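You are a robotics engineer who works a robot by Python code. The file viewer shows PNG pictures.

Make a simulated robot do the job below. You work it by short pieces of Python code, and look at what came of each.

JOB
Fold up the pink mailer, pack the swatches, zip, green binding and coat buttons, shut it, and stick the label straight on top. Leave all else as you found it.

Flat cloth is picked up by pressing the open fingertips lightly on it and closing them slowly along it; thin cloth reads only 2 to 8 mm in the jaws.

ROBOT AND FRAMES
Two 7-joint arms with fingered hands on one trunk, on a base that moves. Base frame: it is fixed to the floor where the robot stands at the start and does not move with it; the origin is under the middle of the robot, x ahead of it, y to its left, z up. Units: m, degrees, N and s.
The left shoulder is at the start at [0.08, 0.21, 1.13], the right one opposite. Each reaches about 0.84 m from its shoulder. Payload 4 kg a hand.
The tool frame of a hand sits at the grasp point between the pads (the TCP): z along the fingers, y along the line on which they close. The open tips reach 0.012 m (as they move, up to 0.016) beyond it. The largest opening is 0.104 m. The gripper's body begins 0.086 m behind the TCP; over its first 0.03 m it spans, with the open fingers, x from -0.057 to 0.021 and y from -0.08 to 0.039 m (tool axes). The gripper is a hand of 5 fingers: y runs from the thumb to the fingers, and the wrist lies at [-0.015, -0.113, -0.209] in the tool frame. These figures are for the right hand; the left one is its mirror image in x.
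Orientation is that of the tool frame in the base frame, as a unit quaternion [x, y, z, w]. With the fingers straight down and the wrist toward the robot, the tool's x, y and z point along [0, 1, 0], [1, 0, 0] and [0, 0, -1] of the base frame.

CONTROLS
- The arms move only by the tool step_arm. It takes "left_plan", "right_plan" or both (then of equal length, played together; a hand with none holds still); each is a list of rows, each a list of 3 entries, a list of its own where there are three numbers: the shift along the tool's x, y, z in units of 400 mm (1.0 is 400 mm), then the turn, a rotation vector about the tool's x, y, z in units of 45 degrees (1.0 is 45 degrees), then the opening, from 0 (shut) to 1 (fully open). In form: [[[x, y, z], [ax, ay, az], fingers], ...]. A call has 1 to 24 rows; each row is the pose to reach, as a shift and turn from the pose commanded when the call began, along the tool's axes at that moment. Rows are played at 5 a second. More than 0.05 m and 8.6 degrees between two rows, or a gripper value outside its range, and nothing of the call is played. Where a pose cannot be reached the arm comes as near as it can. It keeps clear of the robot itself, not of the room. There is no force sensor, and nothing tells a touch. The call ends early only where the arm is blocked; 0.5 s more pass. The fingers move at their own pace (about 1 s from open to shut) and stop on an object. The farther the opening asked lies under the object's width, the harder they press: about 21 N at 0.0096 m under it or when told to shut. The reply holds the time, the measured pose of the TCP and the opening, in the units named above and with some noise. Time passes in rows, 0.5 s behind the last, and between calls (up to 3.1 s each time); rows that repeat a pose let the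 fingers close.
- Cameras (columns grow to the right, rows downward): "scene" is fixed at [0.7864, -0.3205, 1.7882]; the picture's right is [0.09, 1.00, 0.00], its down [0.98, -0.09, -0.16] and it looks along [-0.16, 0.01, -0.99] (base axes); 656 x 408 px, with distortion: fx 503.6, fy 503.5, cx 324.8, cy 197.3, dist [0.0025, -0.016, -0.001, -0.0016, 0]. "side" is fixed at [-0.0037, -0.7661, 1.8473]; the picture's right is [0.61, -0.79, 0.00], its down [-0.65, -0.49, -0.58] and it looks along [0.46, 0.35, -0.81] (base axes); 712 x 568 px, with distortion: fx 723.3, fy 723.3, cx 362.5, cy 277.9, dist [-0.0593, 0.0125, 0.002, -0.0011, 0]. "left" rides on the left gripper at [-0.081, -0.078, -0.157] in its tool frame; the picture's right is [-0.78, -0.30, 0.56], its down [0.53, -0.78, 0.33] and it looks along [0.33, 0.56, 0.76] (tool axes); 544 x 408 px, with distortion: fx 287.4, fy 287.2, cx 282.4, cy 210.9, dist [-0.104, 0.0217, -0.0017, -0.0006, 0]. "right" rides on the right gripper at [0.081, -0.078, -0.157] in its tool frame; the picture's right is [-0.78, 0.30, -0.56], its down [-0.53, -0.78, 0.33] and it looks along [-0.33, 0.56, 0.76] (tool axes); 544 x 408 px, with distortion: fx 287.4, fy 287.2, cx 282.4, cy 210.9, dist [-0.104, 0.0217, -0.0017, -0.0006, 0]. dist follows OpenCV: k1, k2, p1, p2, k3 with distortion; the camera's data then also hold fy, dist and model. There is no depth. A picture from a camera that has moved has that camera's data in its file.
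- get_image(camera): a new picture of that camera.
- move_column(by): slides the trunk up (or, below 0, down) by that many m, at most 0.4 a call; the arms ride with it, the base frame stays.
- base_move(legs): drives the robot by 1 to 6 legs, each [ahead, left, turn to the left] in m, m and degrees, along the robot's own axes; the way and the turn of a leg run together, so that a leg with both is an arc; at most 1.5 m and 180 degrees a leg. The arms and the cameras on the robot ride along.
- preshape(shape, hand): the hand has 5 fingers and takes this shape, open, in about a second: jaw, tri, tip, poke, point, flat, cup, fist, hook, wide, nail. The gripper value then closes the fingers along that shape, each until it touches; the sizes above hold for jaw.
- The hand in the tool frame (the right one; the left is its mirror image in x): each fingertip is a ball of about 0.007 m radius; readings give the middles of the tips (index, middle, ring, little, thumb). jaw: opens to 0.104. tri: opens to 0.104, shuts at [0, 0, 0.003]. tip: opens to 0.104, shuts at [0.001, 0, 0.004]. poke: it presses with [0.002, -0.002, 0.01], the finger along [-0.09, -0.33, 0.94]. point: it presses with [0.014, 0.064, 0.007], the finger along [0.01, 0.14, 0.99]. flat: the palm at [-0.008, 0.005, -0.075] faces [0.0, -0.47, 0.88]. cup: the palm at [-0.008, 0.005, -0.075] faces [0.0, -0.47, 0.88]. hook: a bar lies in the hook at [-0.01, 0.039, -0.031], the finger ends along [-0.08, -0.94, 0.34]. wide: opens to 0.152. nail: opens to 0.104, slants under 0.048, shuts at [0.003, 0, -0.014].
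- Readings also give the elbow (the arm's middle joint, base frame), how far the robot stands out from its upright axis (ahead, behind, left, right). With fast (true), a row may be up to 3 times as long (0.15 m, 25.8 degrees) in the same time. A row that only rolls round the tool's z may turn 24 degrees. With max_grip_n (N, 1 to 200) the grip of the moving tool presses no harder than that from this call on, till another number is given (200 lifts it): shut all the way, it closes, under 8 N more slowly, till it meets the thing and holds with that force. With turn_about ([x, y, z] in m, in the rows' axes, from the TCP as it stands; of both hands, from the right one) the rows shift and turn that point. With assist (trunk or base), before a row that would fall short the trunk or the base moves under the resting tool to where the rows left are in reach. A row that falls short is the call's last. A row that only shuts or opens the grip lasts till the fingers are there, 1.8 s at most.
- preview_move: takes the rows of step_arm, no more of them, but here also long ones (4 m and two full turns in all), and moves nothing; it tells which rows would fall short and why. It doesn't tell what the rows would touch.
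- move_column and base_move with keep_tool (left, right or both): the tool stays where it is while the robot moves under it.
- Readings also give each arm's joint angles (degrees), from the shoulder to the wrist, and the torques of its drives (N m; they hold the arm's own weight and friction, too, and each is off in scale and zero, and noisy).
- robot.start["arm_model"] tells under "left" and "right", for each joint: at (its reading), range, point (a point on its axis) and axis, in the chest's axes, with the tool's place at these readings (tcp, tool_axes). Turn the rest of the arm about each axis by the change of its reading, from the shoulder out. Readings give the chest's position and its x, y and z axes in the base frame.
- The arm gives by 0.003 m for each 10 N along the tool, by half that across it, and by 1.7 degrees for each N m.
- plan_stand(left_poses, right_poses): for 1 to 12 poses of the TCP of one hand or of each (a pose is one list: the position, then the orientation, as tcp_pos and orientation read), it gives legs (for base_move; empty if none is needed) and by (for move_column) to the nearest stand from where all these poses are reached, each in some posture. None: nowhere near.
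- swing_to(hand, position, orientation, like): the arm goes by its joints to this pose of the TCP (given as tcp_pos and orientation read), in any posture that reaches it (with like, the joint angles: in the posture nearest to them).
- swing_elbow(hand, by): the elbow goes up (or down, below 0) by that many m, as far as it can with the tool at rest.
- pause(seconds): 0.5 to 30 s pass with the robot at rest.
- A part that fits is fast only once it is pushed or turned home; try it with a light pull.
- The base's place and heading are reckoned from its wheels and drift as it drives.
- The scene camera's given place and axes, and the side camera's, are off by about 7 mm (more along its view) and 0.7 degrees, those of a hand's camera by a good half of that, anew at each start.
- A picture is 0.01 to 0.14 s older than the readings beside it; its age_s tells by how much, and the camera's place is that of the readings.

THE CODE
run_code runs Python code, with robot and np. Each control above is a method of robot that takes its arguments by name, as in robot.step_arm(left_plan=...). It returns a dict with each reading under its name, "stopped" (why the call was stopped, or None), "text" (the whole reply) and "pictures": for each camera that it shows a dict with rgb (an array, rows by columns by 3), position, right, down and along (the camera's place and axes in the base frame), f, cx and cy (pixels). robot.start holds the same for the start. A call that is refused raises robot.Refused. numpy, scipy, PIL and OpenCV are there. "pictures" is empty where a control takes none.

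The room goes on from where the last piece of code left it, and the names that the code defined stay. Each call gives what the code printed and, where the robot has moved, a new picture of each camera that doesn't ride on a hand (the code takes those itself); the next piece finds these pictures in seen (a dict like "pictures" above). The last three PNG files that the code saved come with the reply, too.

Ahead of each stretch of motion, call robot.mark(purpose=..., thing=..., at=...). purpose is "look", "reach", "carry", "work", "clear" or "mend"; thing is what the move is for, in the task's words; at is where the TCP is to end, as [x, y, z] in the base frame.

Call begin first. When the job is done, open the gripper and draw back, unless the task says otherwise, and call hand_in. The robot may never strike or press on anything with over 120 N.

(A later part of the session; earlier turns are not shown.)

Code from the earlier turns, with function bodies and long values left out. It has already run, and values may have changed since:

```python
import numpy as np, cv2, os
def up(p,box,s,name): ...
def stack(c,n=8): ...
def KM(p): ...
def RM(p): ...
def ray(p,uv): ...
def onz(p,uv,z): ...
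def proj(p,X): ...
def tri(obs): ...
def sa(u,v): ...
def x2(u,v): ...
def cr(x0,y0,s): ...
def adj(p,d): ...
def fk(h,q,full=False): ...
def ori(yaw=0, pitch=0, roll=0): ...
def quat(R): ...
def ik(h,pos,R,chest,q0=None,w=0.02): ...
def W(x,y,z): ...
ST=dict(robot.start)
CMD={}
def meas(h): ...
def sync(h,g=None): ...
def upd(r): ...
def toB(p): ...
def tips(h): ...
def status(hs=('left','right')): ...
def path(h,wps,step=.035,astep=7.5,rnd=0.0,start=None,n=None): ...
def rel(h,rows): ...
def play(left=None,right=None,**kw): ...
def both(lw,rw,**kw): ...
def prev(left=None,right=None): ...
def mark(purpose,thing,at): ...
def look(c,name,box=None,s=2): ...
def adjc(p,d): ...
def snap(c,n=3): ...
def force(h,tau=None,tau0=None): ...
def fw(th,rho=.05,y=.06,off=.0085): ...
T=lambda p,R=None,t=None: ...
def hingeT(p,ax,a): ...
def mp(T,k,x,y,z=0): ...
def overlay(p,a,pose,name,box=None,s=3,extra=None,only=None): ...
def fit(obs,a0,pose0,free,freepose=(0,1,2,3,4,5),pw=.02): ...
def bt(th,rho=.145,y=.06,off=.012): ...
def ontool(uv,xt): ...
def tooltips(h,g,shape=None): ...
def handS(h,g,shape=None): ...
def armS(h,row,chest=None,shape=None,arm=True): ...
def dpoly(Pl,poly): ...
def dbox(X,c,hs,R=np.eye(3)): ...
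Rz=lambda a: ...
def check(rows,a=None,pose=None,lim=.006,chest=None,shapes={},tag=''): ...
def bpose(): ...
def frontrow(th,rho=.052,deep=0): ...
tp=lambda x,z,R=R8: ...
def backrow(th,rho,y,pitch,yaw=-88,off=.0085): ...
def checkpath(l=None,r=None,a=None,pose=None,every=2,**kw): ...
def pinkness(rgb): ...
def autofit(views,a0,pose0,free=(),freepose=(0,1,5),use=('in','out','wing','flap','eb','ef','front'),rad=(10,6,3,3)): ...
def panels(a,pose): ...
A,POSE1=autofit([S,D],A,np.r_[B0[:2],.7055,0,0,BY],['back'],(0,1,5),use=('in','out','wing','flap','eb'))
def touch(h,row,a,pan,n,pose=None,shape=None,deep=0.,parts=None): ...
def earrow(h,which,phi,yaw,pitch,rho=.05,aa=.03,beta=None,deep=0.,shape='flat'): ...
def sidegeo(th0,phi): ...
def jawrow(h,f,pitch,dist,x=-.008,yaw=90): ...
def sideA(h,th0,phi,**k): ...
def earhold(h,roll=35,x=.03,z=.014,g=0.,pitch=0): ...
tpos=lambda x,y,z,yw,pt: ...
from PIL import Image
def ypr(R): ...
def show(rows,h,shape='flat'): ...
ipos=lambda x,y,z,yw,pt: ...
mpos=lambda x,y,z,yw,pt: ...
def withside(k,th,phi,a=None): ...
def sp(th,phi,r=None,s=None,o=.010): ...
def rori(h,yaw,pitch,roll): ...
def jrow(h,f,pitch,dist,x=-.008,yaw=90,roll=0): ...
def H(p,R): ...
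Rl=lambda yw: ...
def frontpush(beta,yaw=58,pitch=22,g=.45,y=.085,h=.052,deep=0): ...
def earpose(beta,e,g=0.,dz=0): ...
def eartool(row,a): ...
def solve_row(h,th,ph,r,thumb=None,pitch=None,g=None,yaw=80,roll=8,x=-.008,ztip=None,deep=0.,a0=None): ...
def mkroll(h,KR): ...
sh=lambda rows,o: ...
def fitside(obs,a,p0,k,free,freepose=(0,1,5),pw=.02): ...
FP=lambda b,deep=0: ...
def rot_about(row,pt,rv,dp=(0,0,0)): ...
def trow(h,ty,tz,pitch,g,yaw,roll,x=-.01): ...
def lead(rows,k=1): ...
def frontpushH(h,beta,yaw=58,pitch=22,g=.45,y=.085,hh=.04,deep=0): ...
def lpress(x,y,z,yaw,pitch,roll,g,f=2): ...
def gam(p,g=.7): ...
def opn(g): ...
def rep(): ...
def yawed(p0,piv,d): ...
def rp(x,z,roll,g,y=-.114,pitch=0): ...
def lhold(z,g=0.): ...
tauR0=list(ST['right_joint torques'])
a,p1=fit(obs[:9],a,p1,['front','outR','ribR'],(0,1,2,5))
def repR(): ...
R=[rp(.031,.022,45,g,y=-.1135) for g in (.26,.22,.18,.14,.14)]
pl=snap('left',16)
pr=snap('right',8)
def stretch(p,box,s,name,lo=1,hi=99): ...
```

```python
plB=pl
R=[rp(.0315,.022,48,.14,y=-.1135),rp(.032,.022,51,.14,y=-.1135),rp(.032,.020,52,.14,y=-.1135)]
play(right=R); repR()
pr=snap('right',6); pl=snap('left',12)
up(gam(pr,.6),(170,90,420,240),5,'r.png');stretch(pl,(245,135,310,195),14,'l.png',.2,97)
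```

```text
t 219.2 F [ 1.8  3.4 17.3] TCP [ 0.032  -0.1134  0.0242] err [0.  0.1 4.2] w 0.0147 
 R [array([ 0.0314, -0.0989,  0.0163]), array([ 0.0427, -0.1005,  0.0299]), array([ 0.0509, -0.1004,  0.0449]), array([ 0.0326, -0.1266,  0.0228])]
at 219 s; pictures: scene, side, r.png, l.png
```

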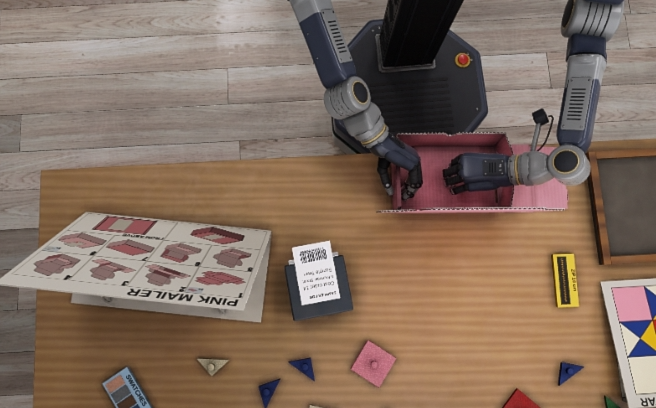

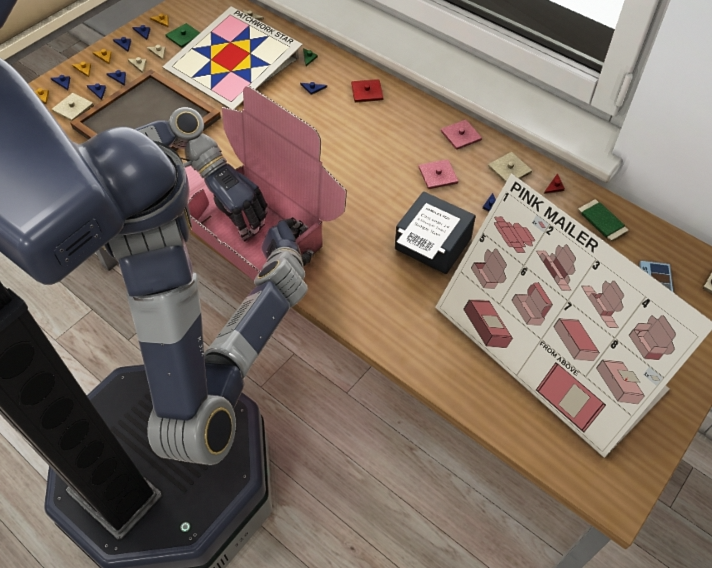

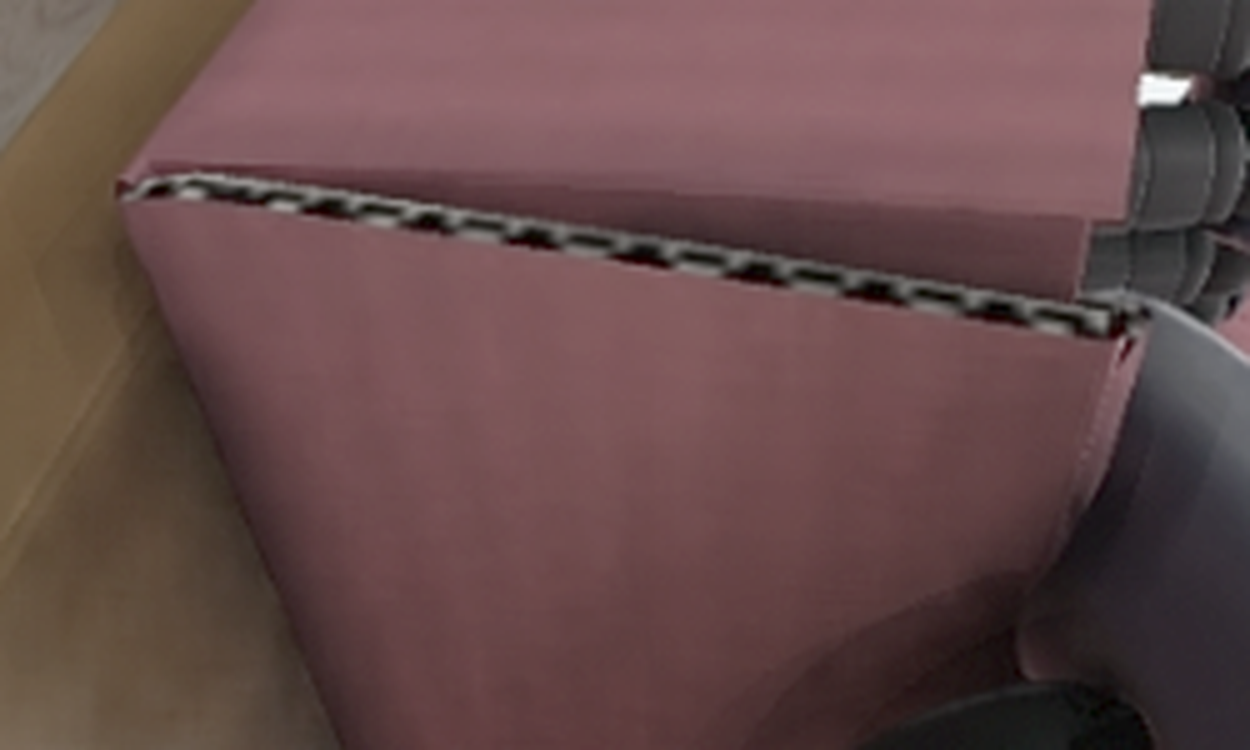

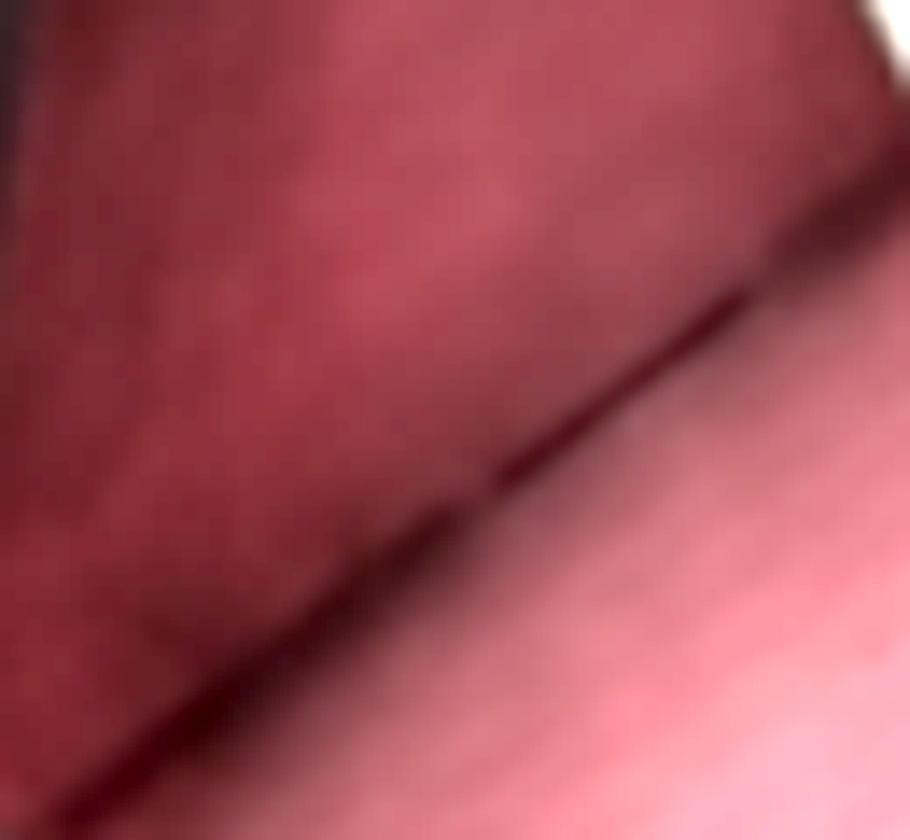

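```python
plC=pl
stretch(pr,(365,125,425,185),14,'r.png')
a=dict(A);a.update(outR=90,ribR=90,inR=90,front=85)
c2=cr(170,90,5)
print(toB(pr['position']))
a,p1=fit([(pr,c2(120,203),('outR',-.0755,-.117,-.0028)),(pr,c2(1108,340),('outR',-.0755,-.1865,-.0028)),(pr,c2(1125,220),('front',-.145,-.1133,-.0028))],a,bpose(),['front','outR'],(0,1,2),pw=.2)
overlay(gam(pr,.6),a,p1,'a.png',(365,125,425,185),14,only=('outR','ribR','inR','front','efR'),extra=np.array([mp(panels(a,p1)[0],'ribR',-.0715,y,-.0028) for y in(-.1865,-.193)]))
```

```text
[-0.1393 -0.1911  0.0636]
{'front': np.float64(88.6), 'outR': np.float64(90.8)} [ 0.5938 -0.0416  0.7058  0.      0.     -5.3   ] res [0.1 0.3 0.3]
at 219 s; pictures: r.png, a.png
```

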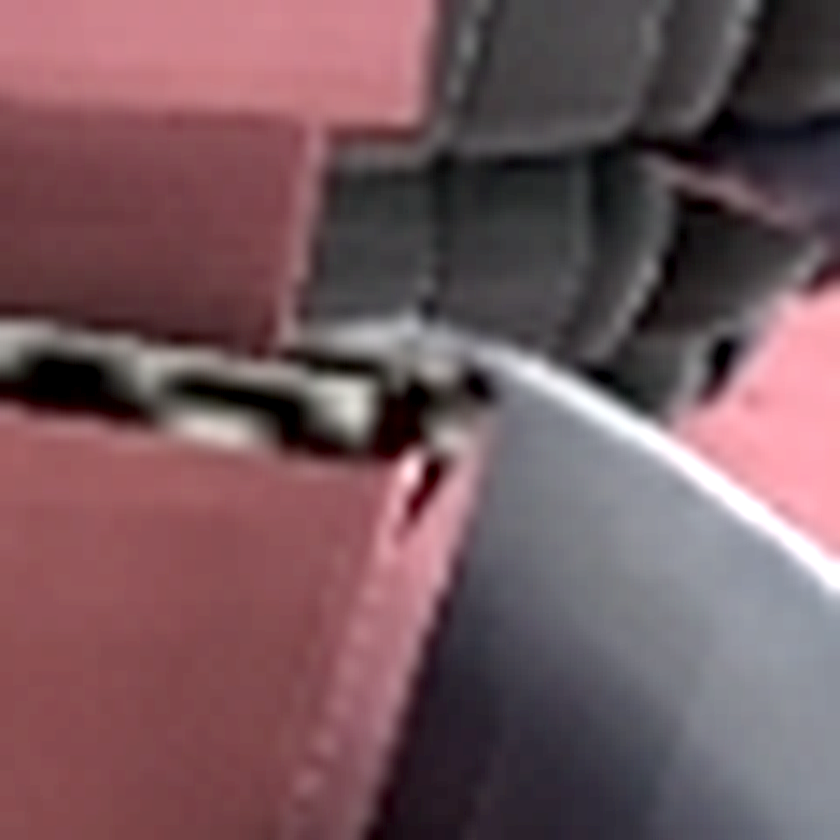

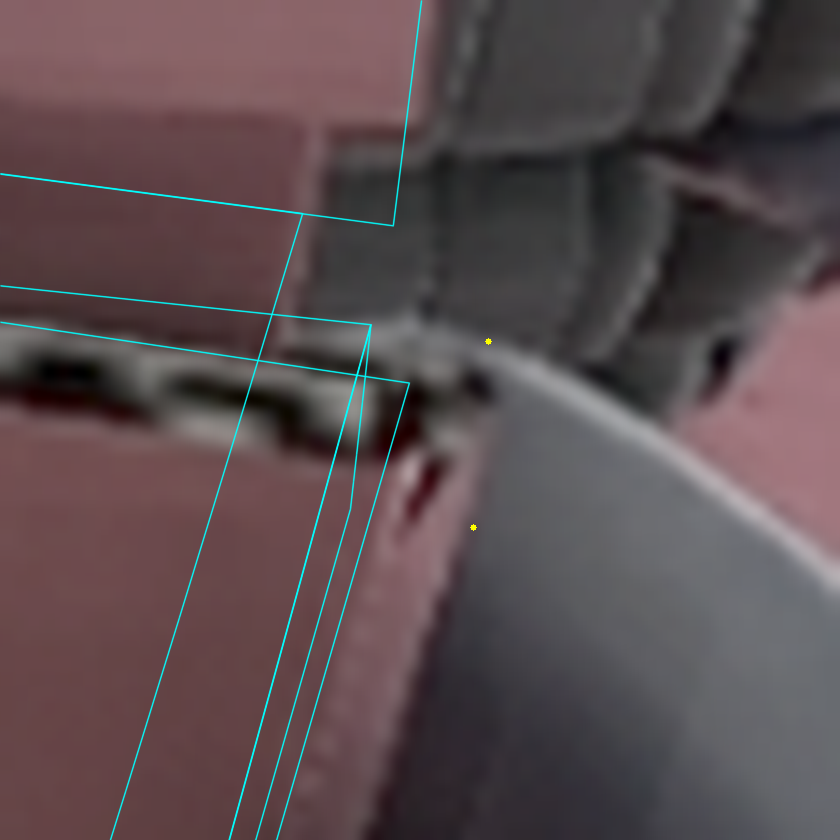

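```python
R=[rp(.032,.020,52,.10,y=-.1135)]+[rp(.032,z,52,.10,y=-.1135) for z in (.018,.0155,.013)]
play(right=R); repR()
pr=snap('right',6); pl=snap('left',12)
stretch(pr,(365,125,425,185),14,'r.png');stretch(pl,(245,135,310,195),14,'l.png',.2,97)
```

```text
t 220.5 F [ 1.5  0.4 27.1] TCP [ 0.0315 -0.1121  0.0233] err [-0.4  1.5 10.3] w 0.0127 
 R [array([ 0.03  , -0.1007,  0.0165]), array([ 0.0403, -0.1003,  0.0296]), array([ 0.0495, -0.1006,  0.0456]), array([ 0.0333, -0.126 ,  0.0209])]
at 221 s; pictures: scene, side, r.png, l.png
```

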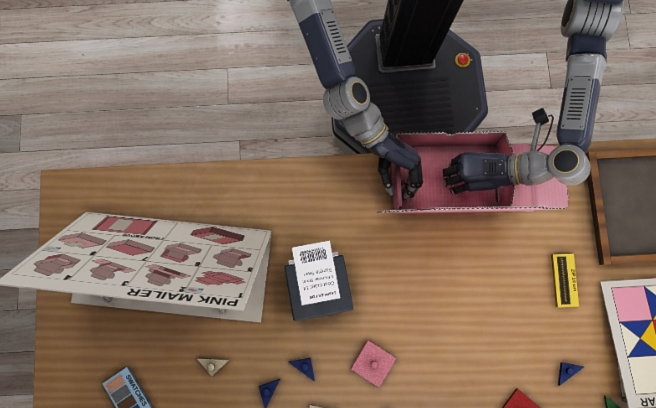

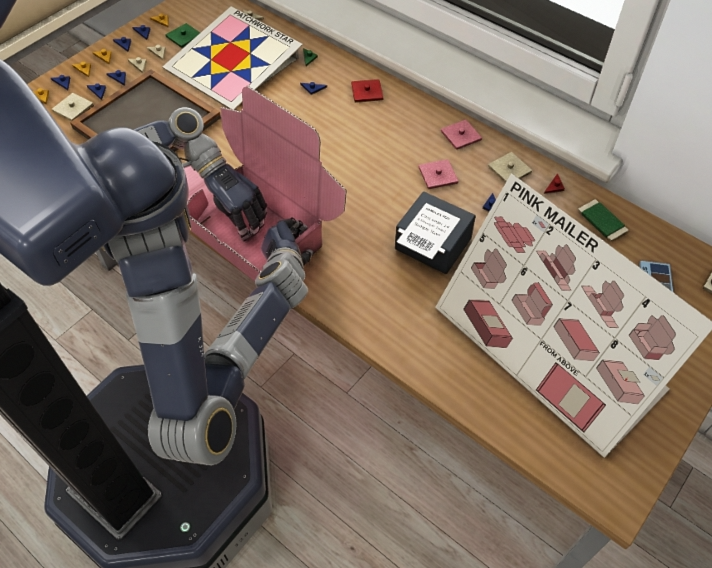

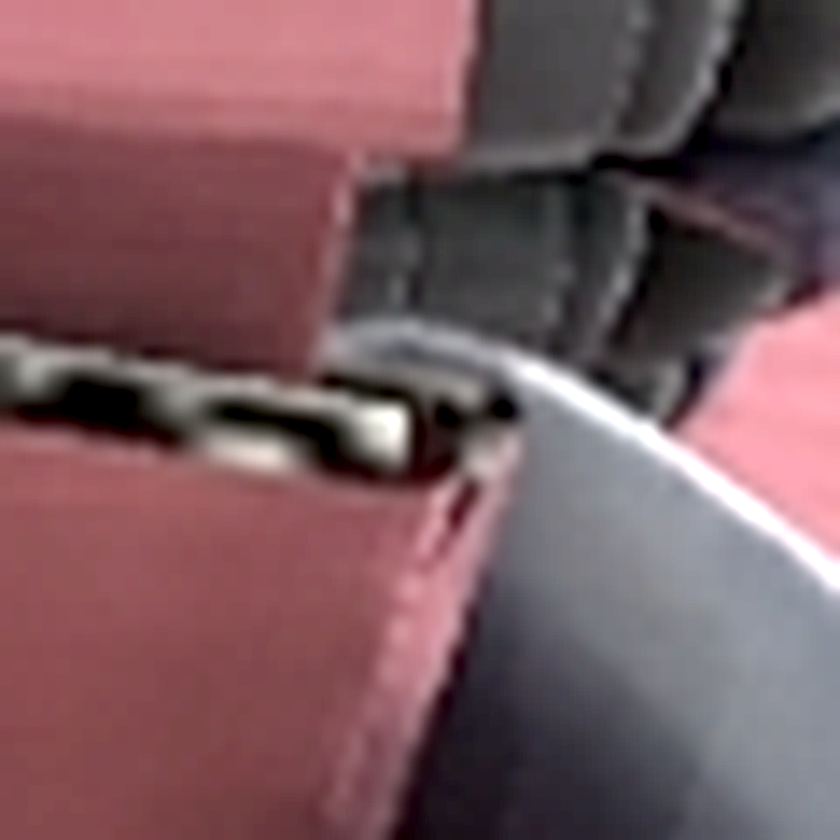

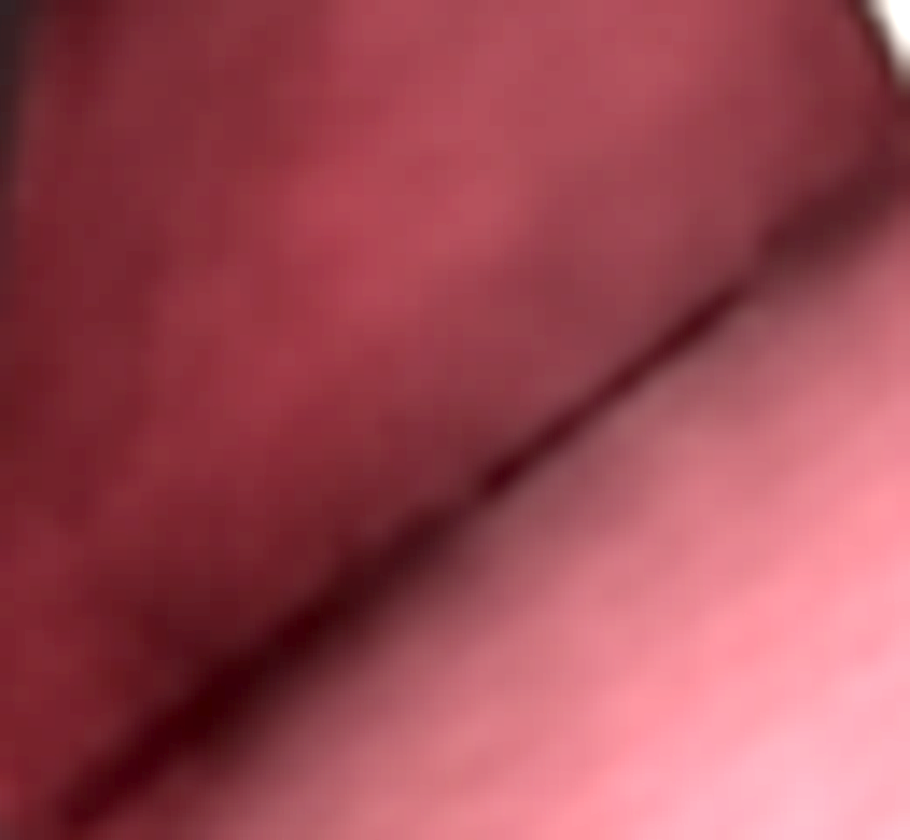

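```python
plD=pl
R=[rp(.032,.013,52,0.,y=-.1135)]*2
play(right=R,max_grip_n=14); repR()
pr=snap('right',6); pl=snap('left',12)
stretch(pr,(365,125,425,185),14,'r.png');stretch(pl,(245,135,310,195),14,'l.png',.2,97)
```

```text
t 221.1 F [ 1.6 -0.3 26.6] TCP [ 0.0316 -0.1122  0.0233] err [-0.3  1.4 10.3] w 0.0122 
 R [array([ 0.0292, -0.1005,  0.0169]), array([ 0.0401, -0.1012,  0.0296]), array([ 0.0491, -0.1018,  0.0452]), array([ 0.0325, -0.1243,  0.0209])]
at 221 s; pictures: scene, side, r.png, l.png
```

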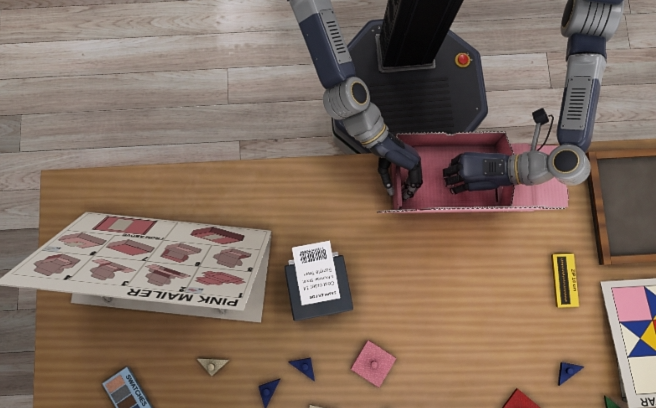

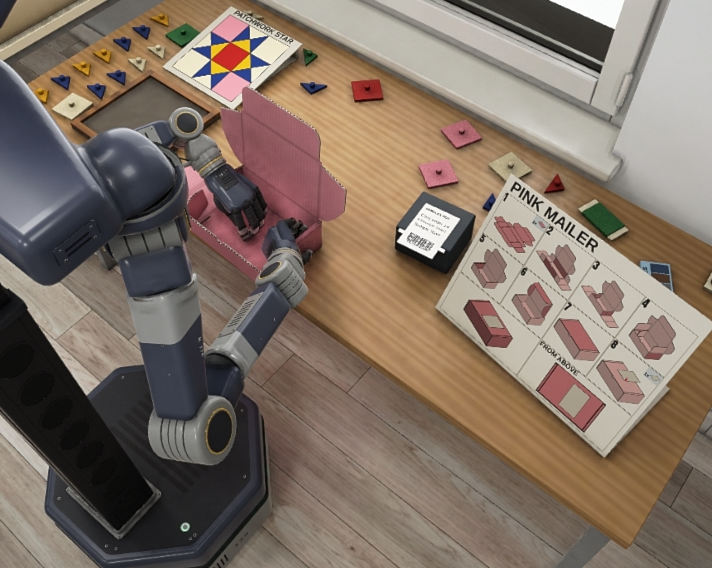

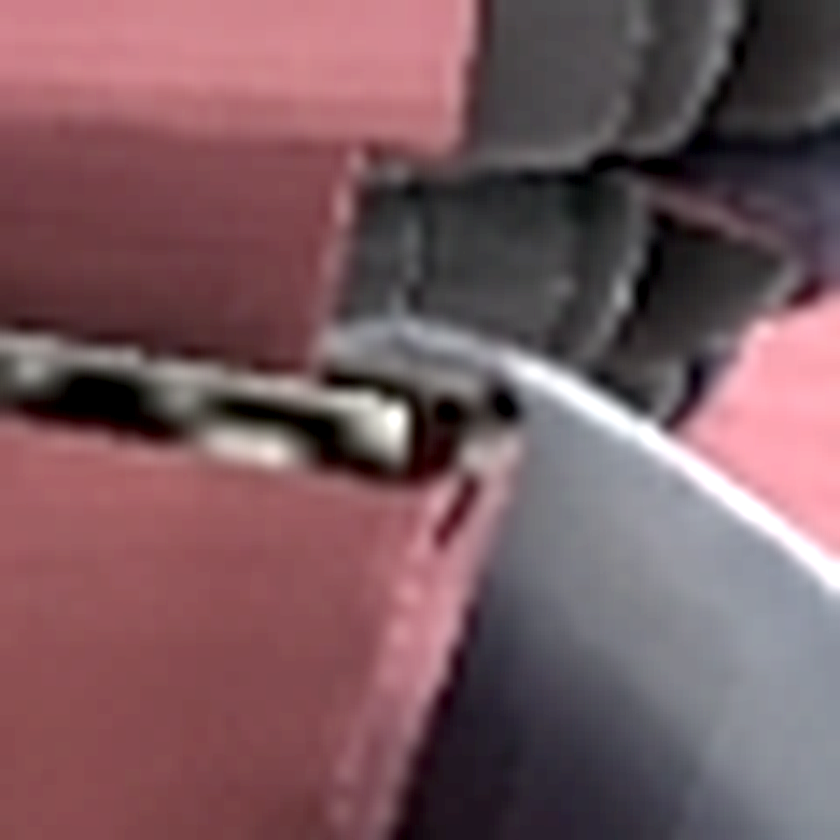

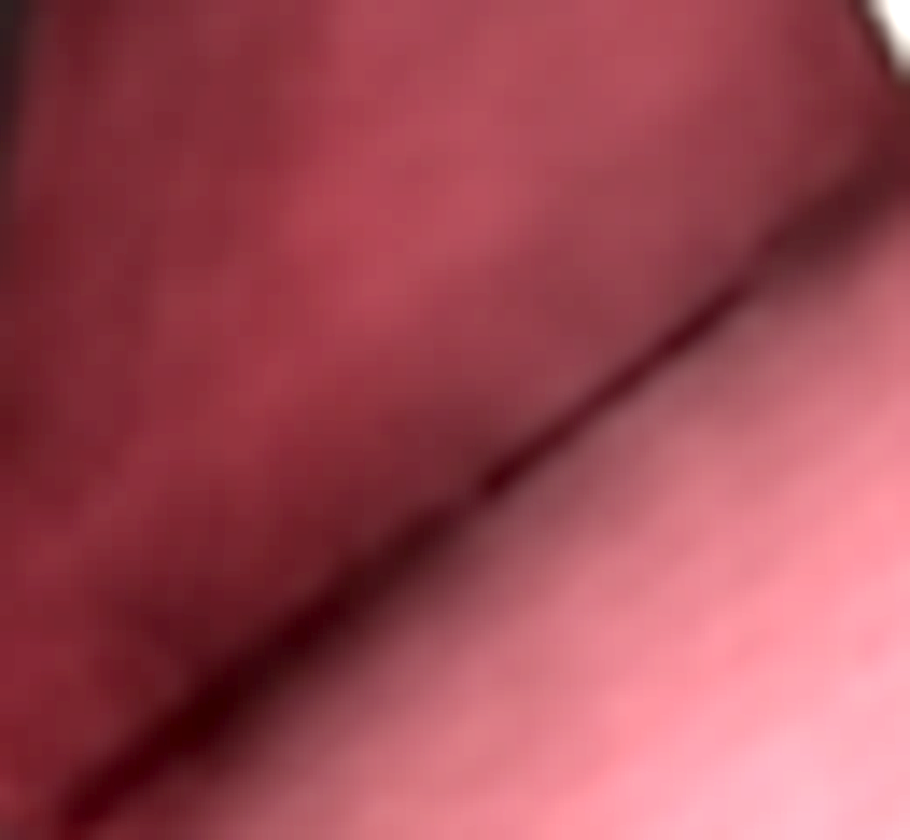

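```python
plE=pl
R=[rp(.032,z,52,0.,y=-.1135) for z in (.017,.021,.0245)]
play(right=R,max_grip_n=14); repR()
pr=snap('right',6); pl=snap('left',12)
stretch(pr,(355,115,425,185),12,'r.png');stretch(pl,(245,135,310,195),14,'l.png',.2,97)
```

```text
t 222.0 F [2.8 4.7 9.8] TCP [ 0.0322 -0.1145  0.0236] err [ 0.1 -1.  -0.9] w 0.011 
 R [array([ 0.0301, -0.1028,  0.0172]), array([ 0.0411, -0.1037,  0.0298]), array([ 0.0502, -0.1045,  0.0452]), array([ 0.033 , -0.1261,  0.0217])]
at 222 s; pictures: scene, side, r.png, l.png
```

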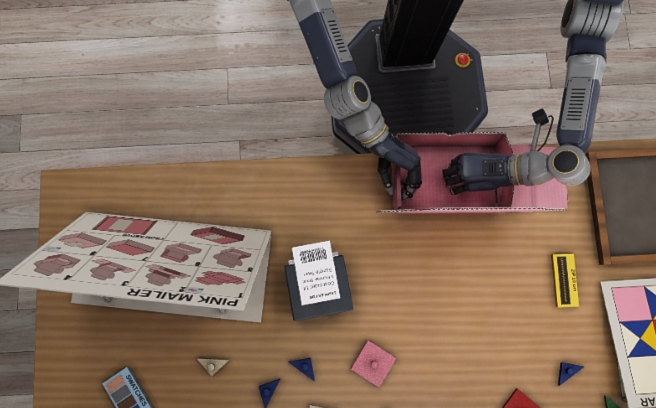

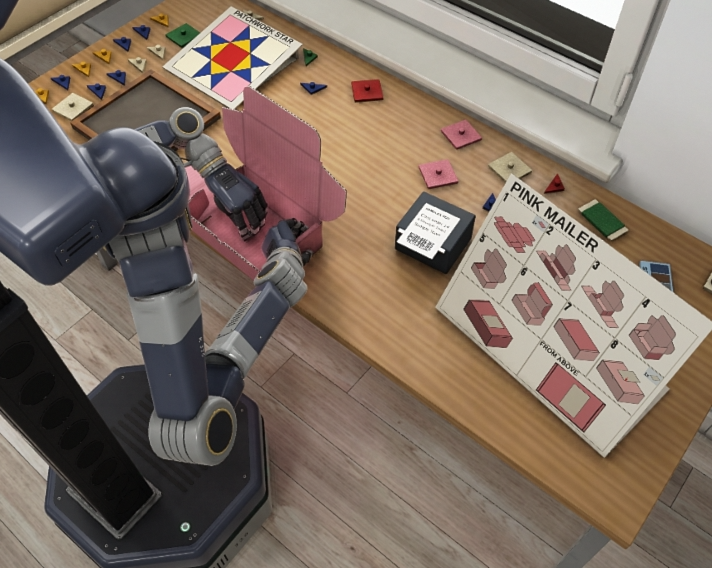

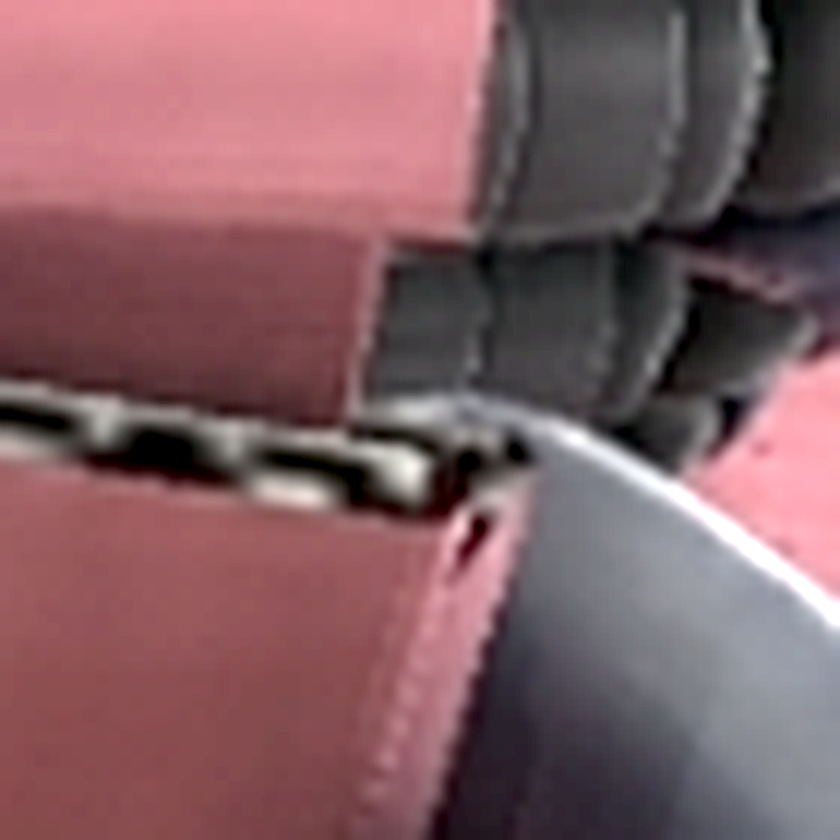

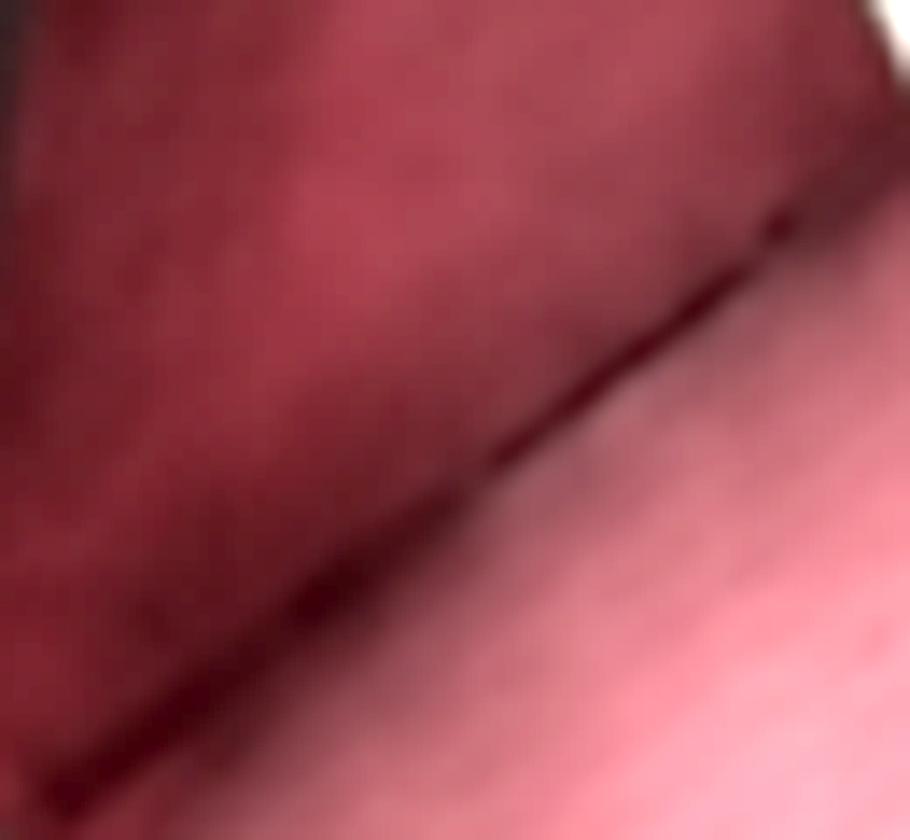

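```python
plF=pl
R=[rp(.032,.0245,52,0.,y=-.1125)]*2
play(right=R,max_grip_n=40); repR()
pr=snap('right',6); pl=snap('left',12)
stretch(pr,(355,115,425,185),12,'r.png');stretch(pl,(245,135,310,195),14,'l.png',.2,97)
```

```text
t 222.5 F [2.4 2.9 9.4] TCP [ 0.0323 -0.1148  0.0236] err [ 0.1 -2.3 -0.9] w 0.0091 
 R [array([ 0.0313, -0.1059,  0.0172]), array([ 0.0423, -0.1053,  0.0297]), array([ 0.0497, -0.1059,  0.044 ]), array([ 0.0333, -0.125 ,  0.0214])]
at 223 s; pictures: scene, side, r.png, l.png
```

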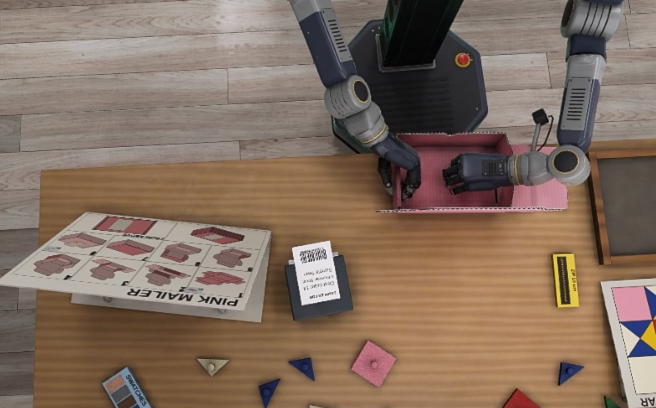

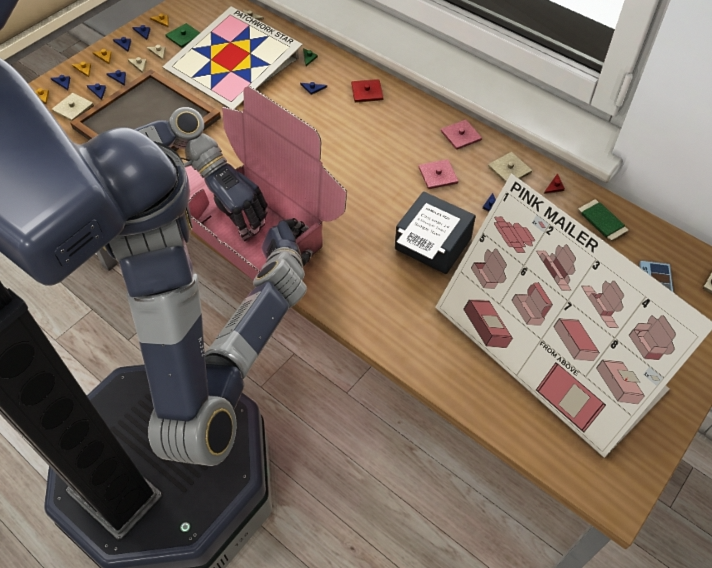

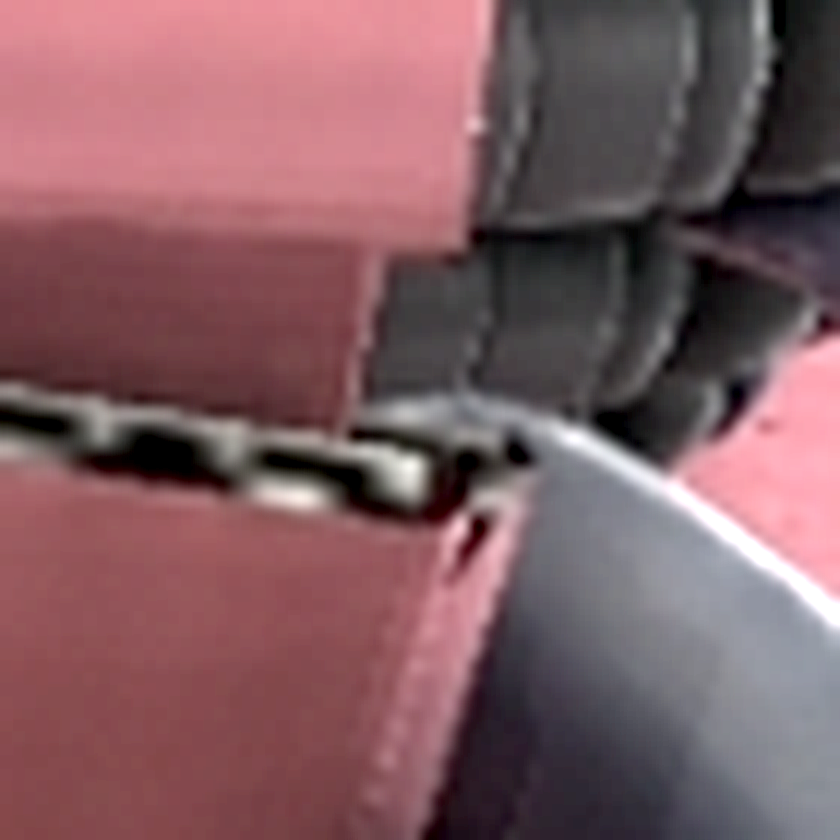

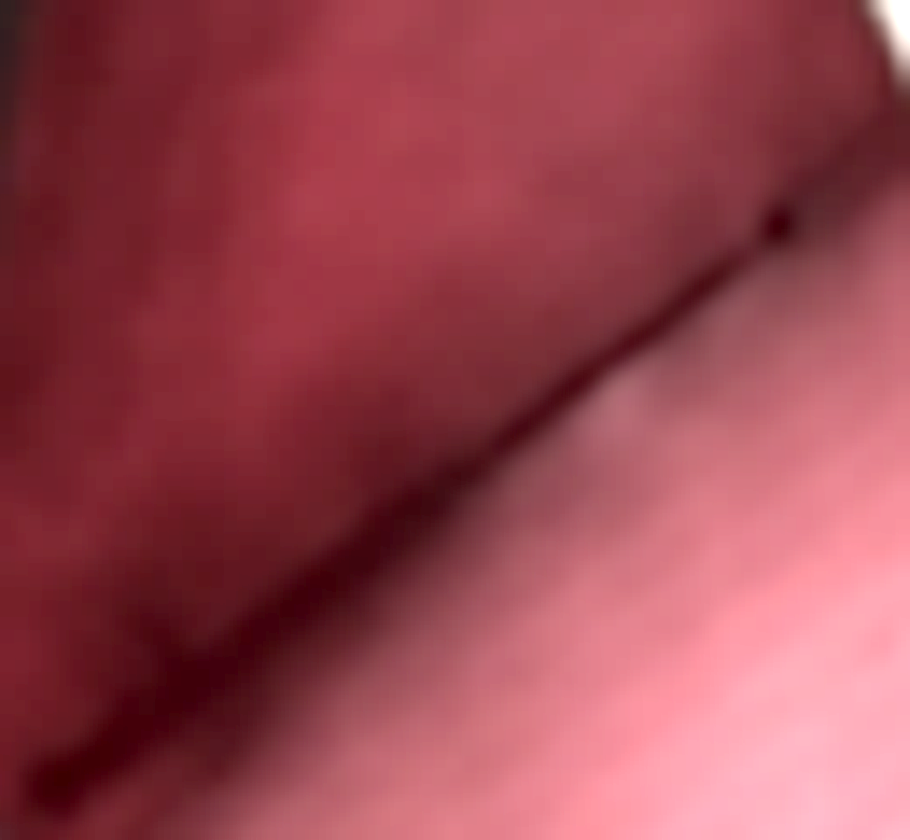

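```python
plG=pl
R=[rp(.032,z,52,0.,y=y) for z,y in ((.022,-.1135),(.018,-.114),(.014,-.1145),(.010,-.115))]
play(right=R,max_grip_n=14); repR()
pr=snap('right',6); pl=snap('left',12)
stretch(pr,(355,115,425,185),12,'r.png');stretch(pl,(245,135,310,195),14,'l.png',.2,97)
```

```text
t 223.8 F [ 1.   1.2 28.1] TCP [ 0.0321 -0.1127  0.0244] err [ 0.4  2.3 14.4] w 0.0078 
 R [array([ 0.0287, -0.1044,  0.019 ]), array([ 0.0417, -0.103 ,  0.0307]), array([ 0.0502, -0.1041,  0.0456]), array([ 0.0331, -0.1241,  0.0213])]
at 224 s; pictures: scene, side, r.png, l.png
```

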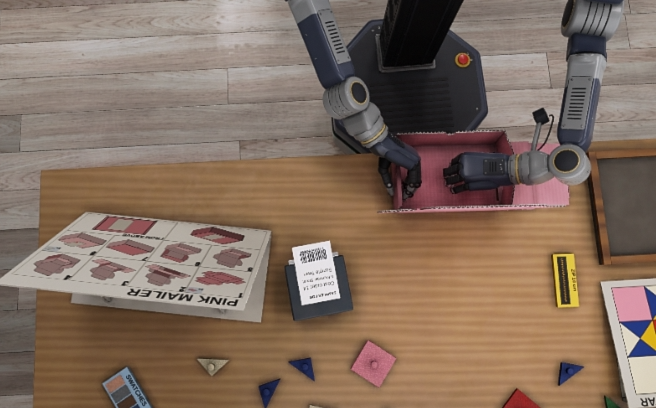

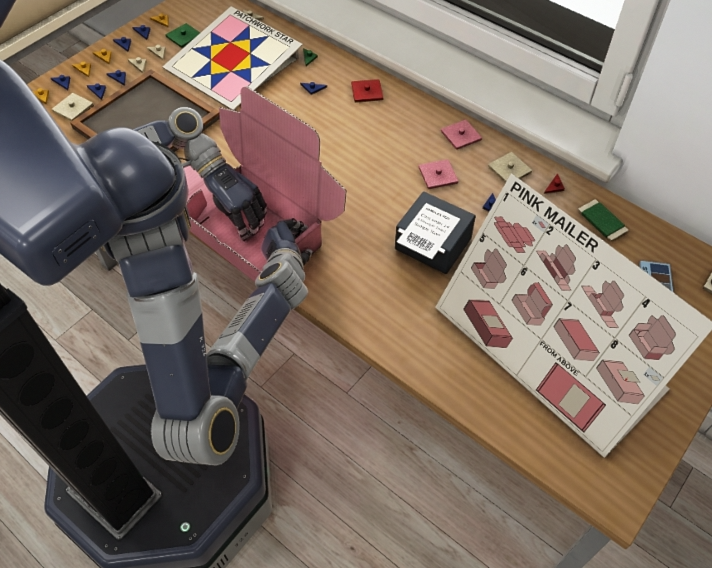

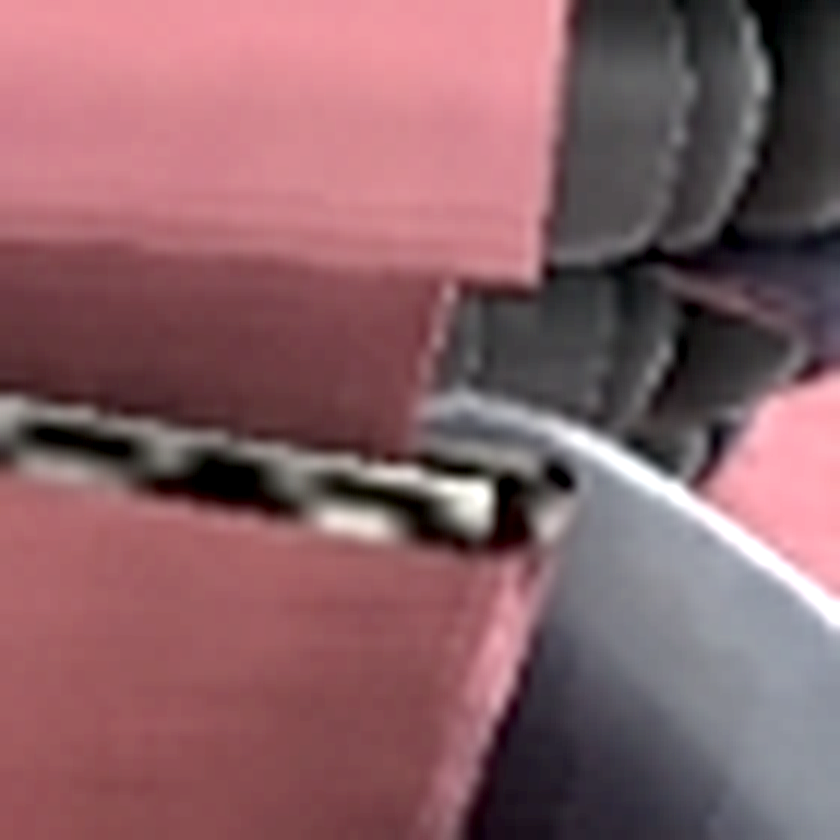

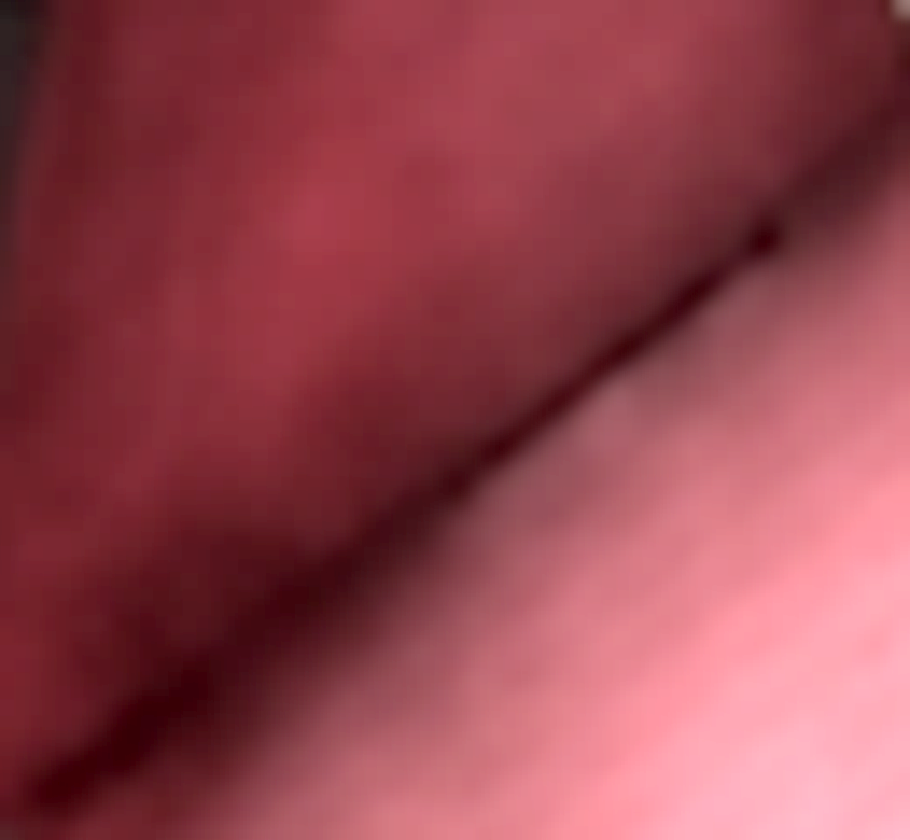

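```python
plH=pl
mark('work','pink mailer: check that the right tabs hold',rp(.032,.03,50,.25)[0])
def shots(tag):
    global pr,pl
    repR(); pr=snap('right',5); pl=snap('left',10)
    stretch(pr,(345,115,425,185),7,'r.png');stretch(pl,(245,130,315,200),7,'l.png',.2,97)
    a_,b_=Image.open('l.png'),Image.open('r.png');im=Image.new('RGB',(a_.width+b_.width,a_.height));im.paste(a_,(0,0));im.paste(b_,(a_.width,0));im.save(tag+'.png')
play(right=[rp(.032,z,52,.22,y=-.114) for z in (.010,.010,.013)],max_grip_n=200); shots('a1')
play(right=[rp(.032,z,52,.22,y=-.1135) for z in (.016,.019,.022,.024,.026)]); shots('a2')
for n in ('a1','a2'): Image.open(n+'.png').save(n+'_.png')
```

```text
t 225.5 F [ 0.8  4.5 25. ] TCP [ 0.0317 -0.1108  0.0234] err [-0.   3.2 10.4] w 0.0251 
 R [array([ 0.0309, -0.0924,  0.0167]), array([ 0.0405, -0.0936,  0.0295]), array([ 0.0502, -0.0919,  0.0447]), array([ 0.0332, -0.131 ,  0.022 ])]
t 226.9 F [4.6 2.6 4.5] TCP [ 0.0318 -0.1145  0.0243] err [-0.3 -0.9 -1.7] w 0.0251 
 R [array([ 0.0314, -0.096 ,  0.0176]), array([ 0.0409, -0.0974,  0.0304]), array([ 0.0506, -0.0958,  0.0457]), array([ 0.033 , -0.1347,  0.0229])]
at 227 s; pictures: scene, side, a2.png, a1_.png, a2_.png
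```

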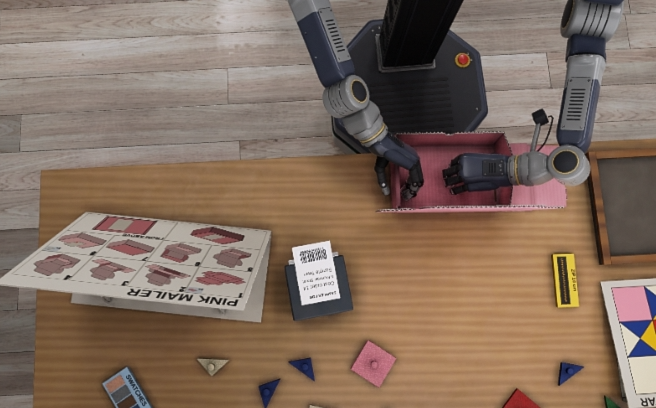

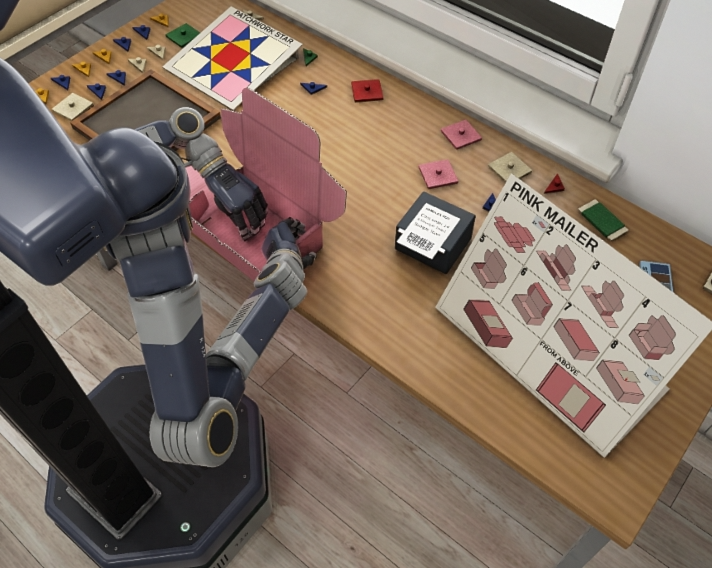

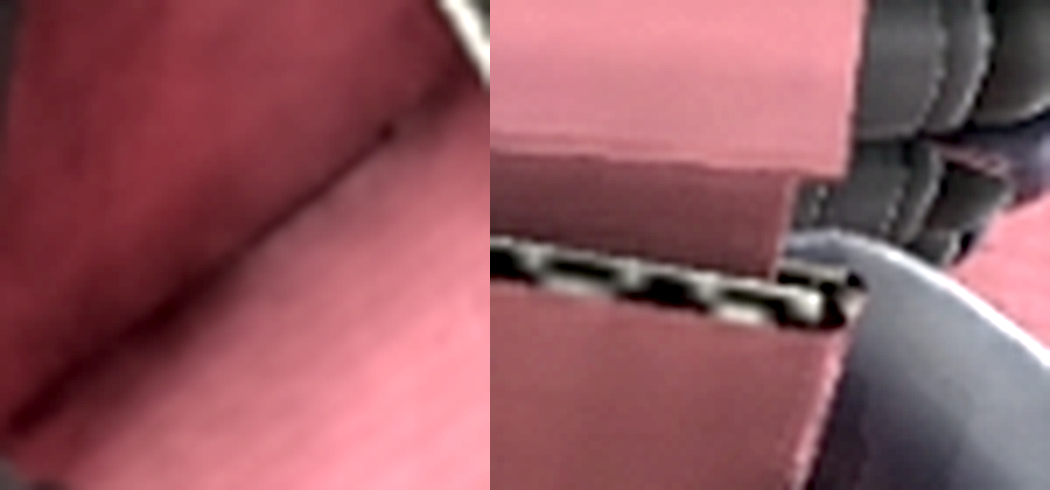

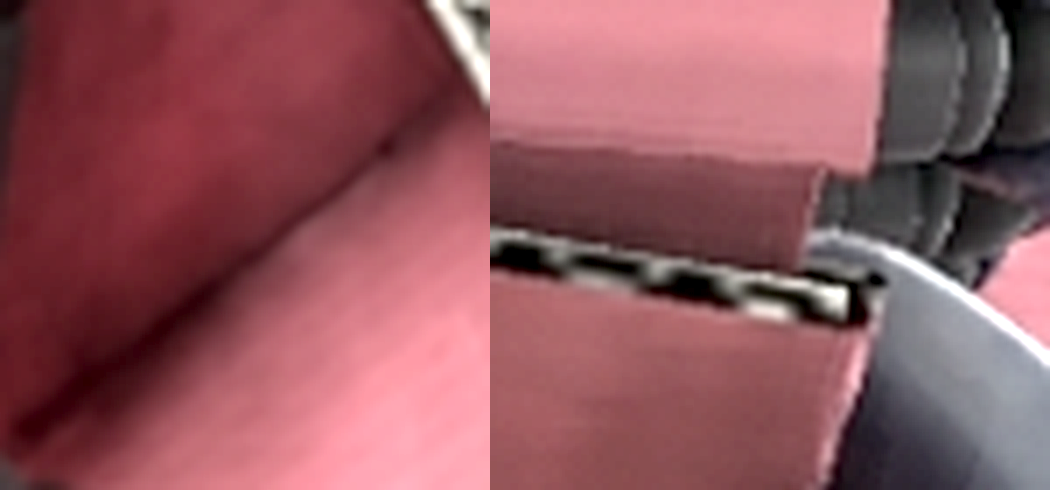

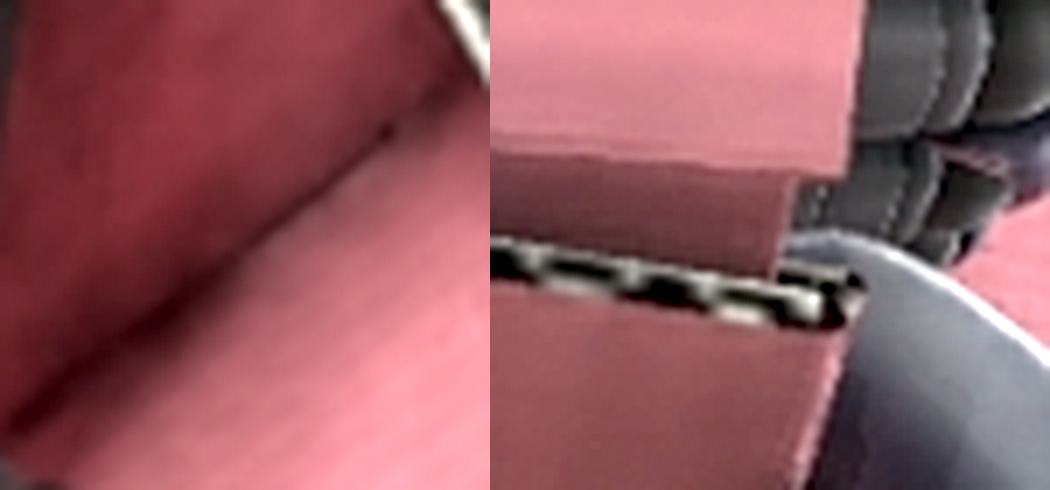

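```python
play(right=[rp(.032,.029,51.5,.26,y=-.1135),rp(.031,.034,50,.3,y=-.1135)]); shots('a1'); Image.open('a1.png').save('a1_.png')
ps=snap('scene',5); up(gam(ps,.8),(360,110,590,230),5,'s.png')
```

```text
t 227.8 F [ 4.3  0.8 -2.7] TCP [ 0.0302 -0.1147  0.0308] err [-0.9 -1.1 -3.2] w 0.0331 
 R [array([ 0.0295, -0.0925,  0.0236]), array([ 0.0405, -0.0917,  0.0361]), array([ 0.0474, -0.0912,  0.0524]), array([ 0.0319, -0.1375,  0.0297])]
at 228 s; pictures: scene, side, a1.png, a1_.png, s.png
```

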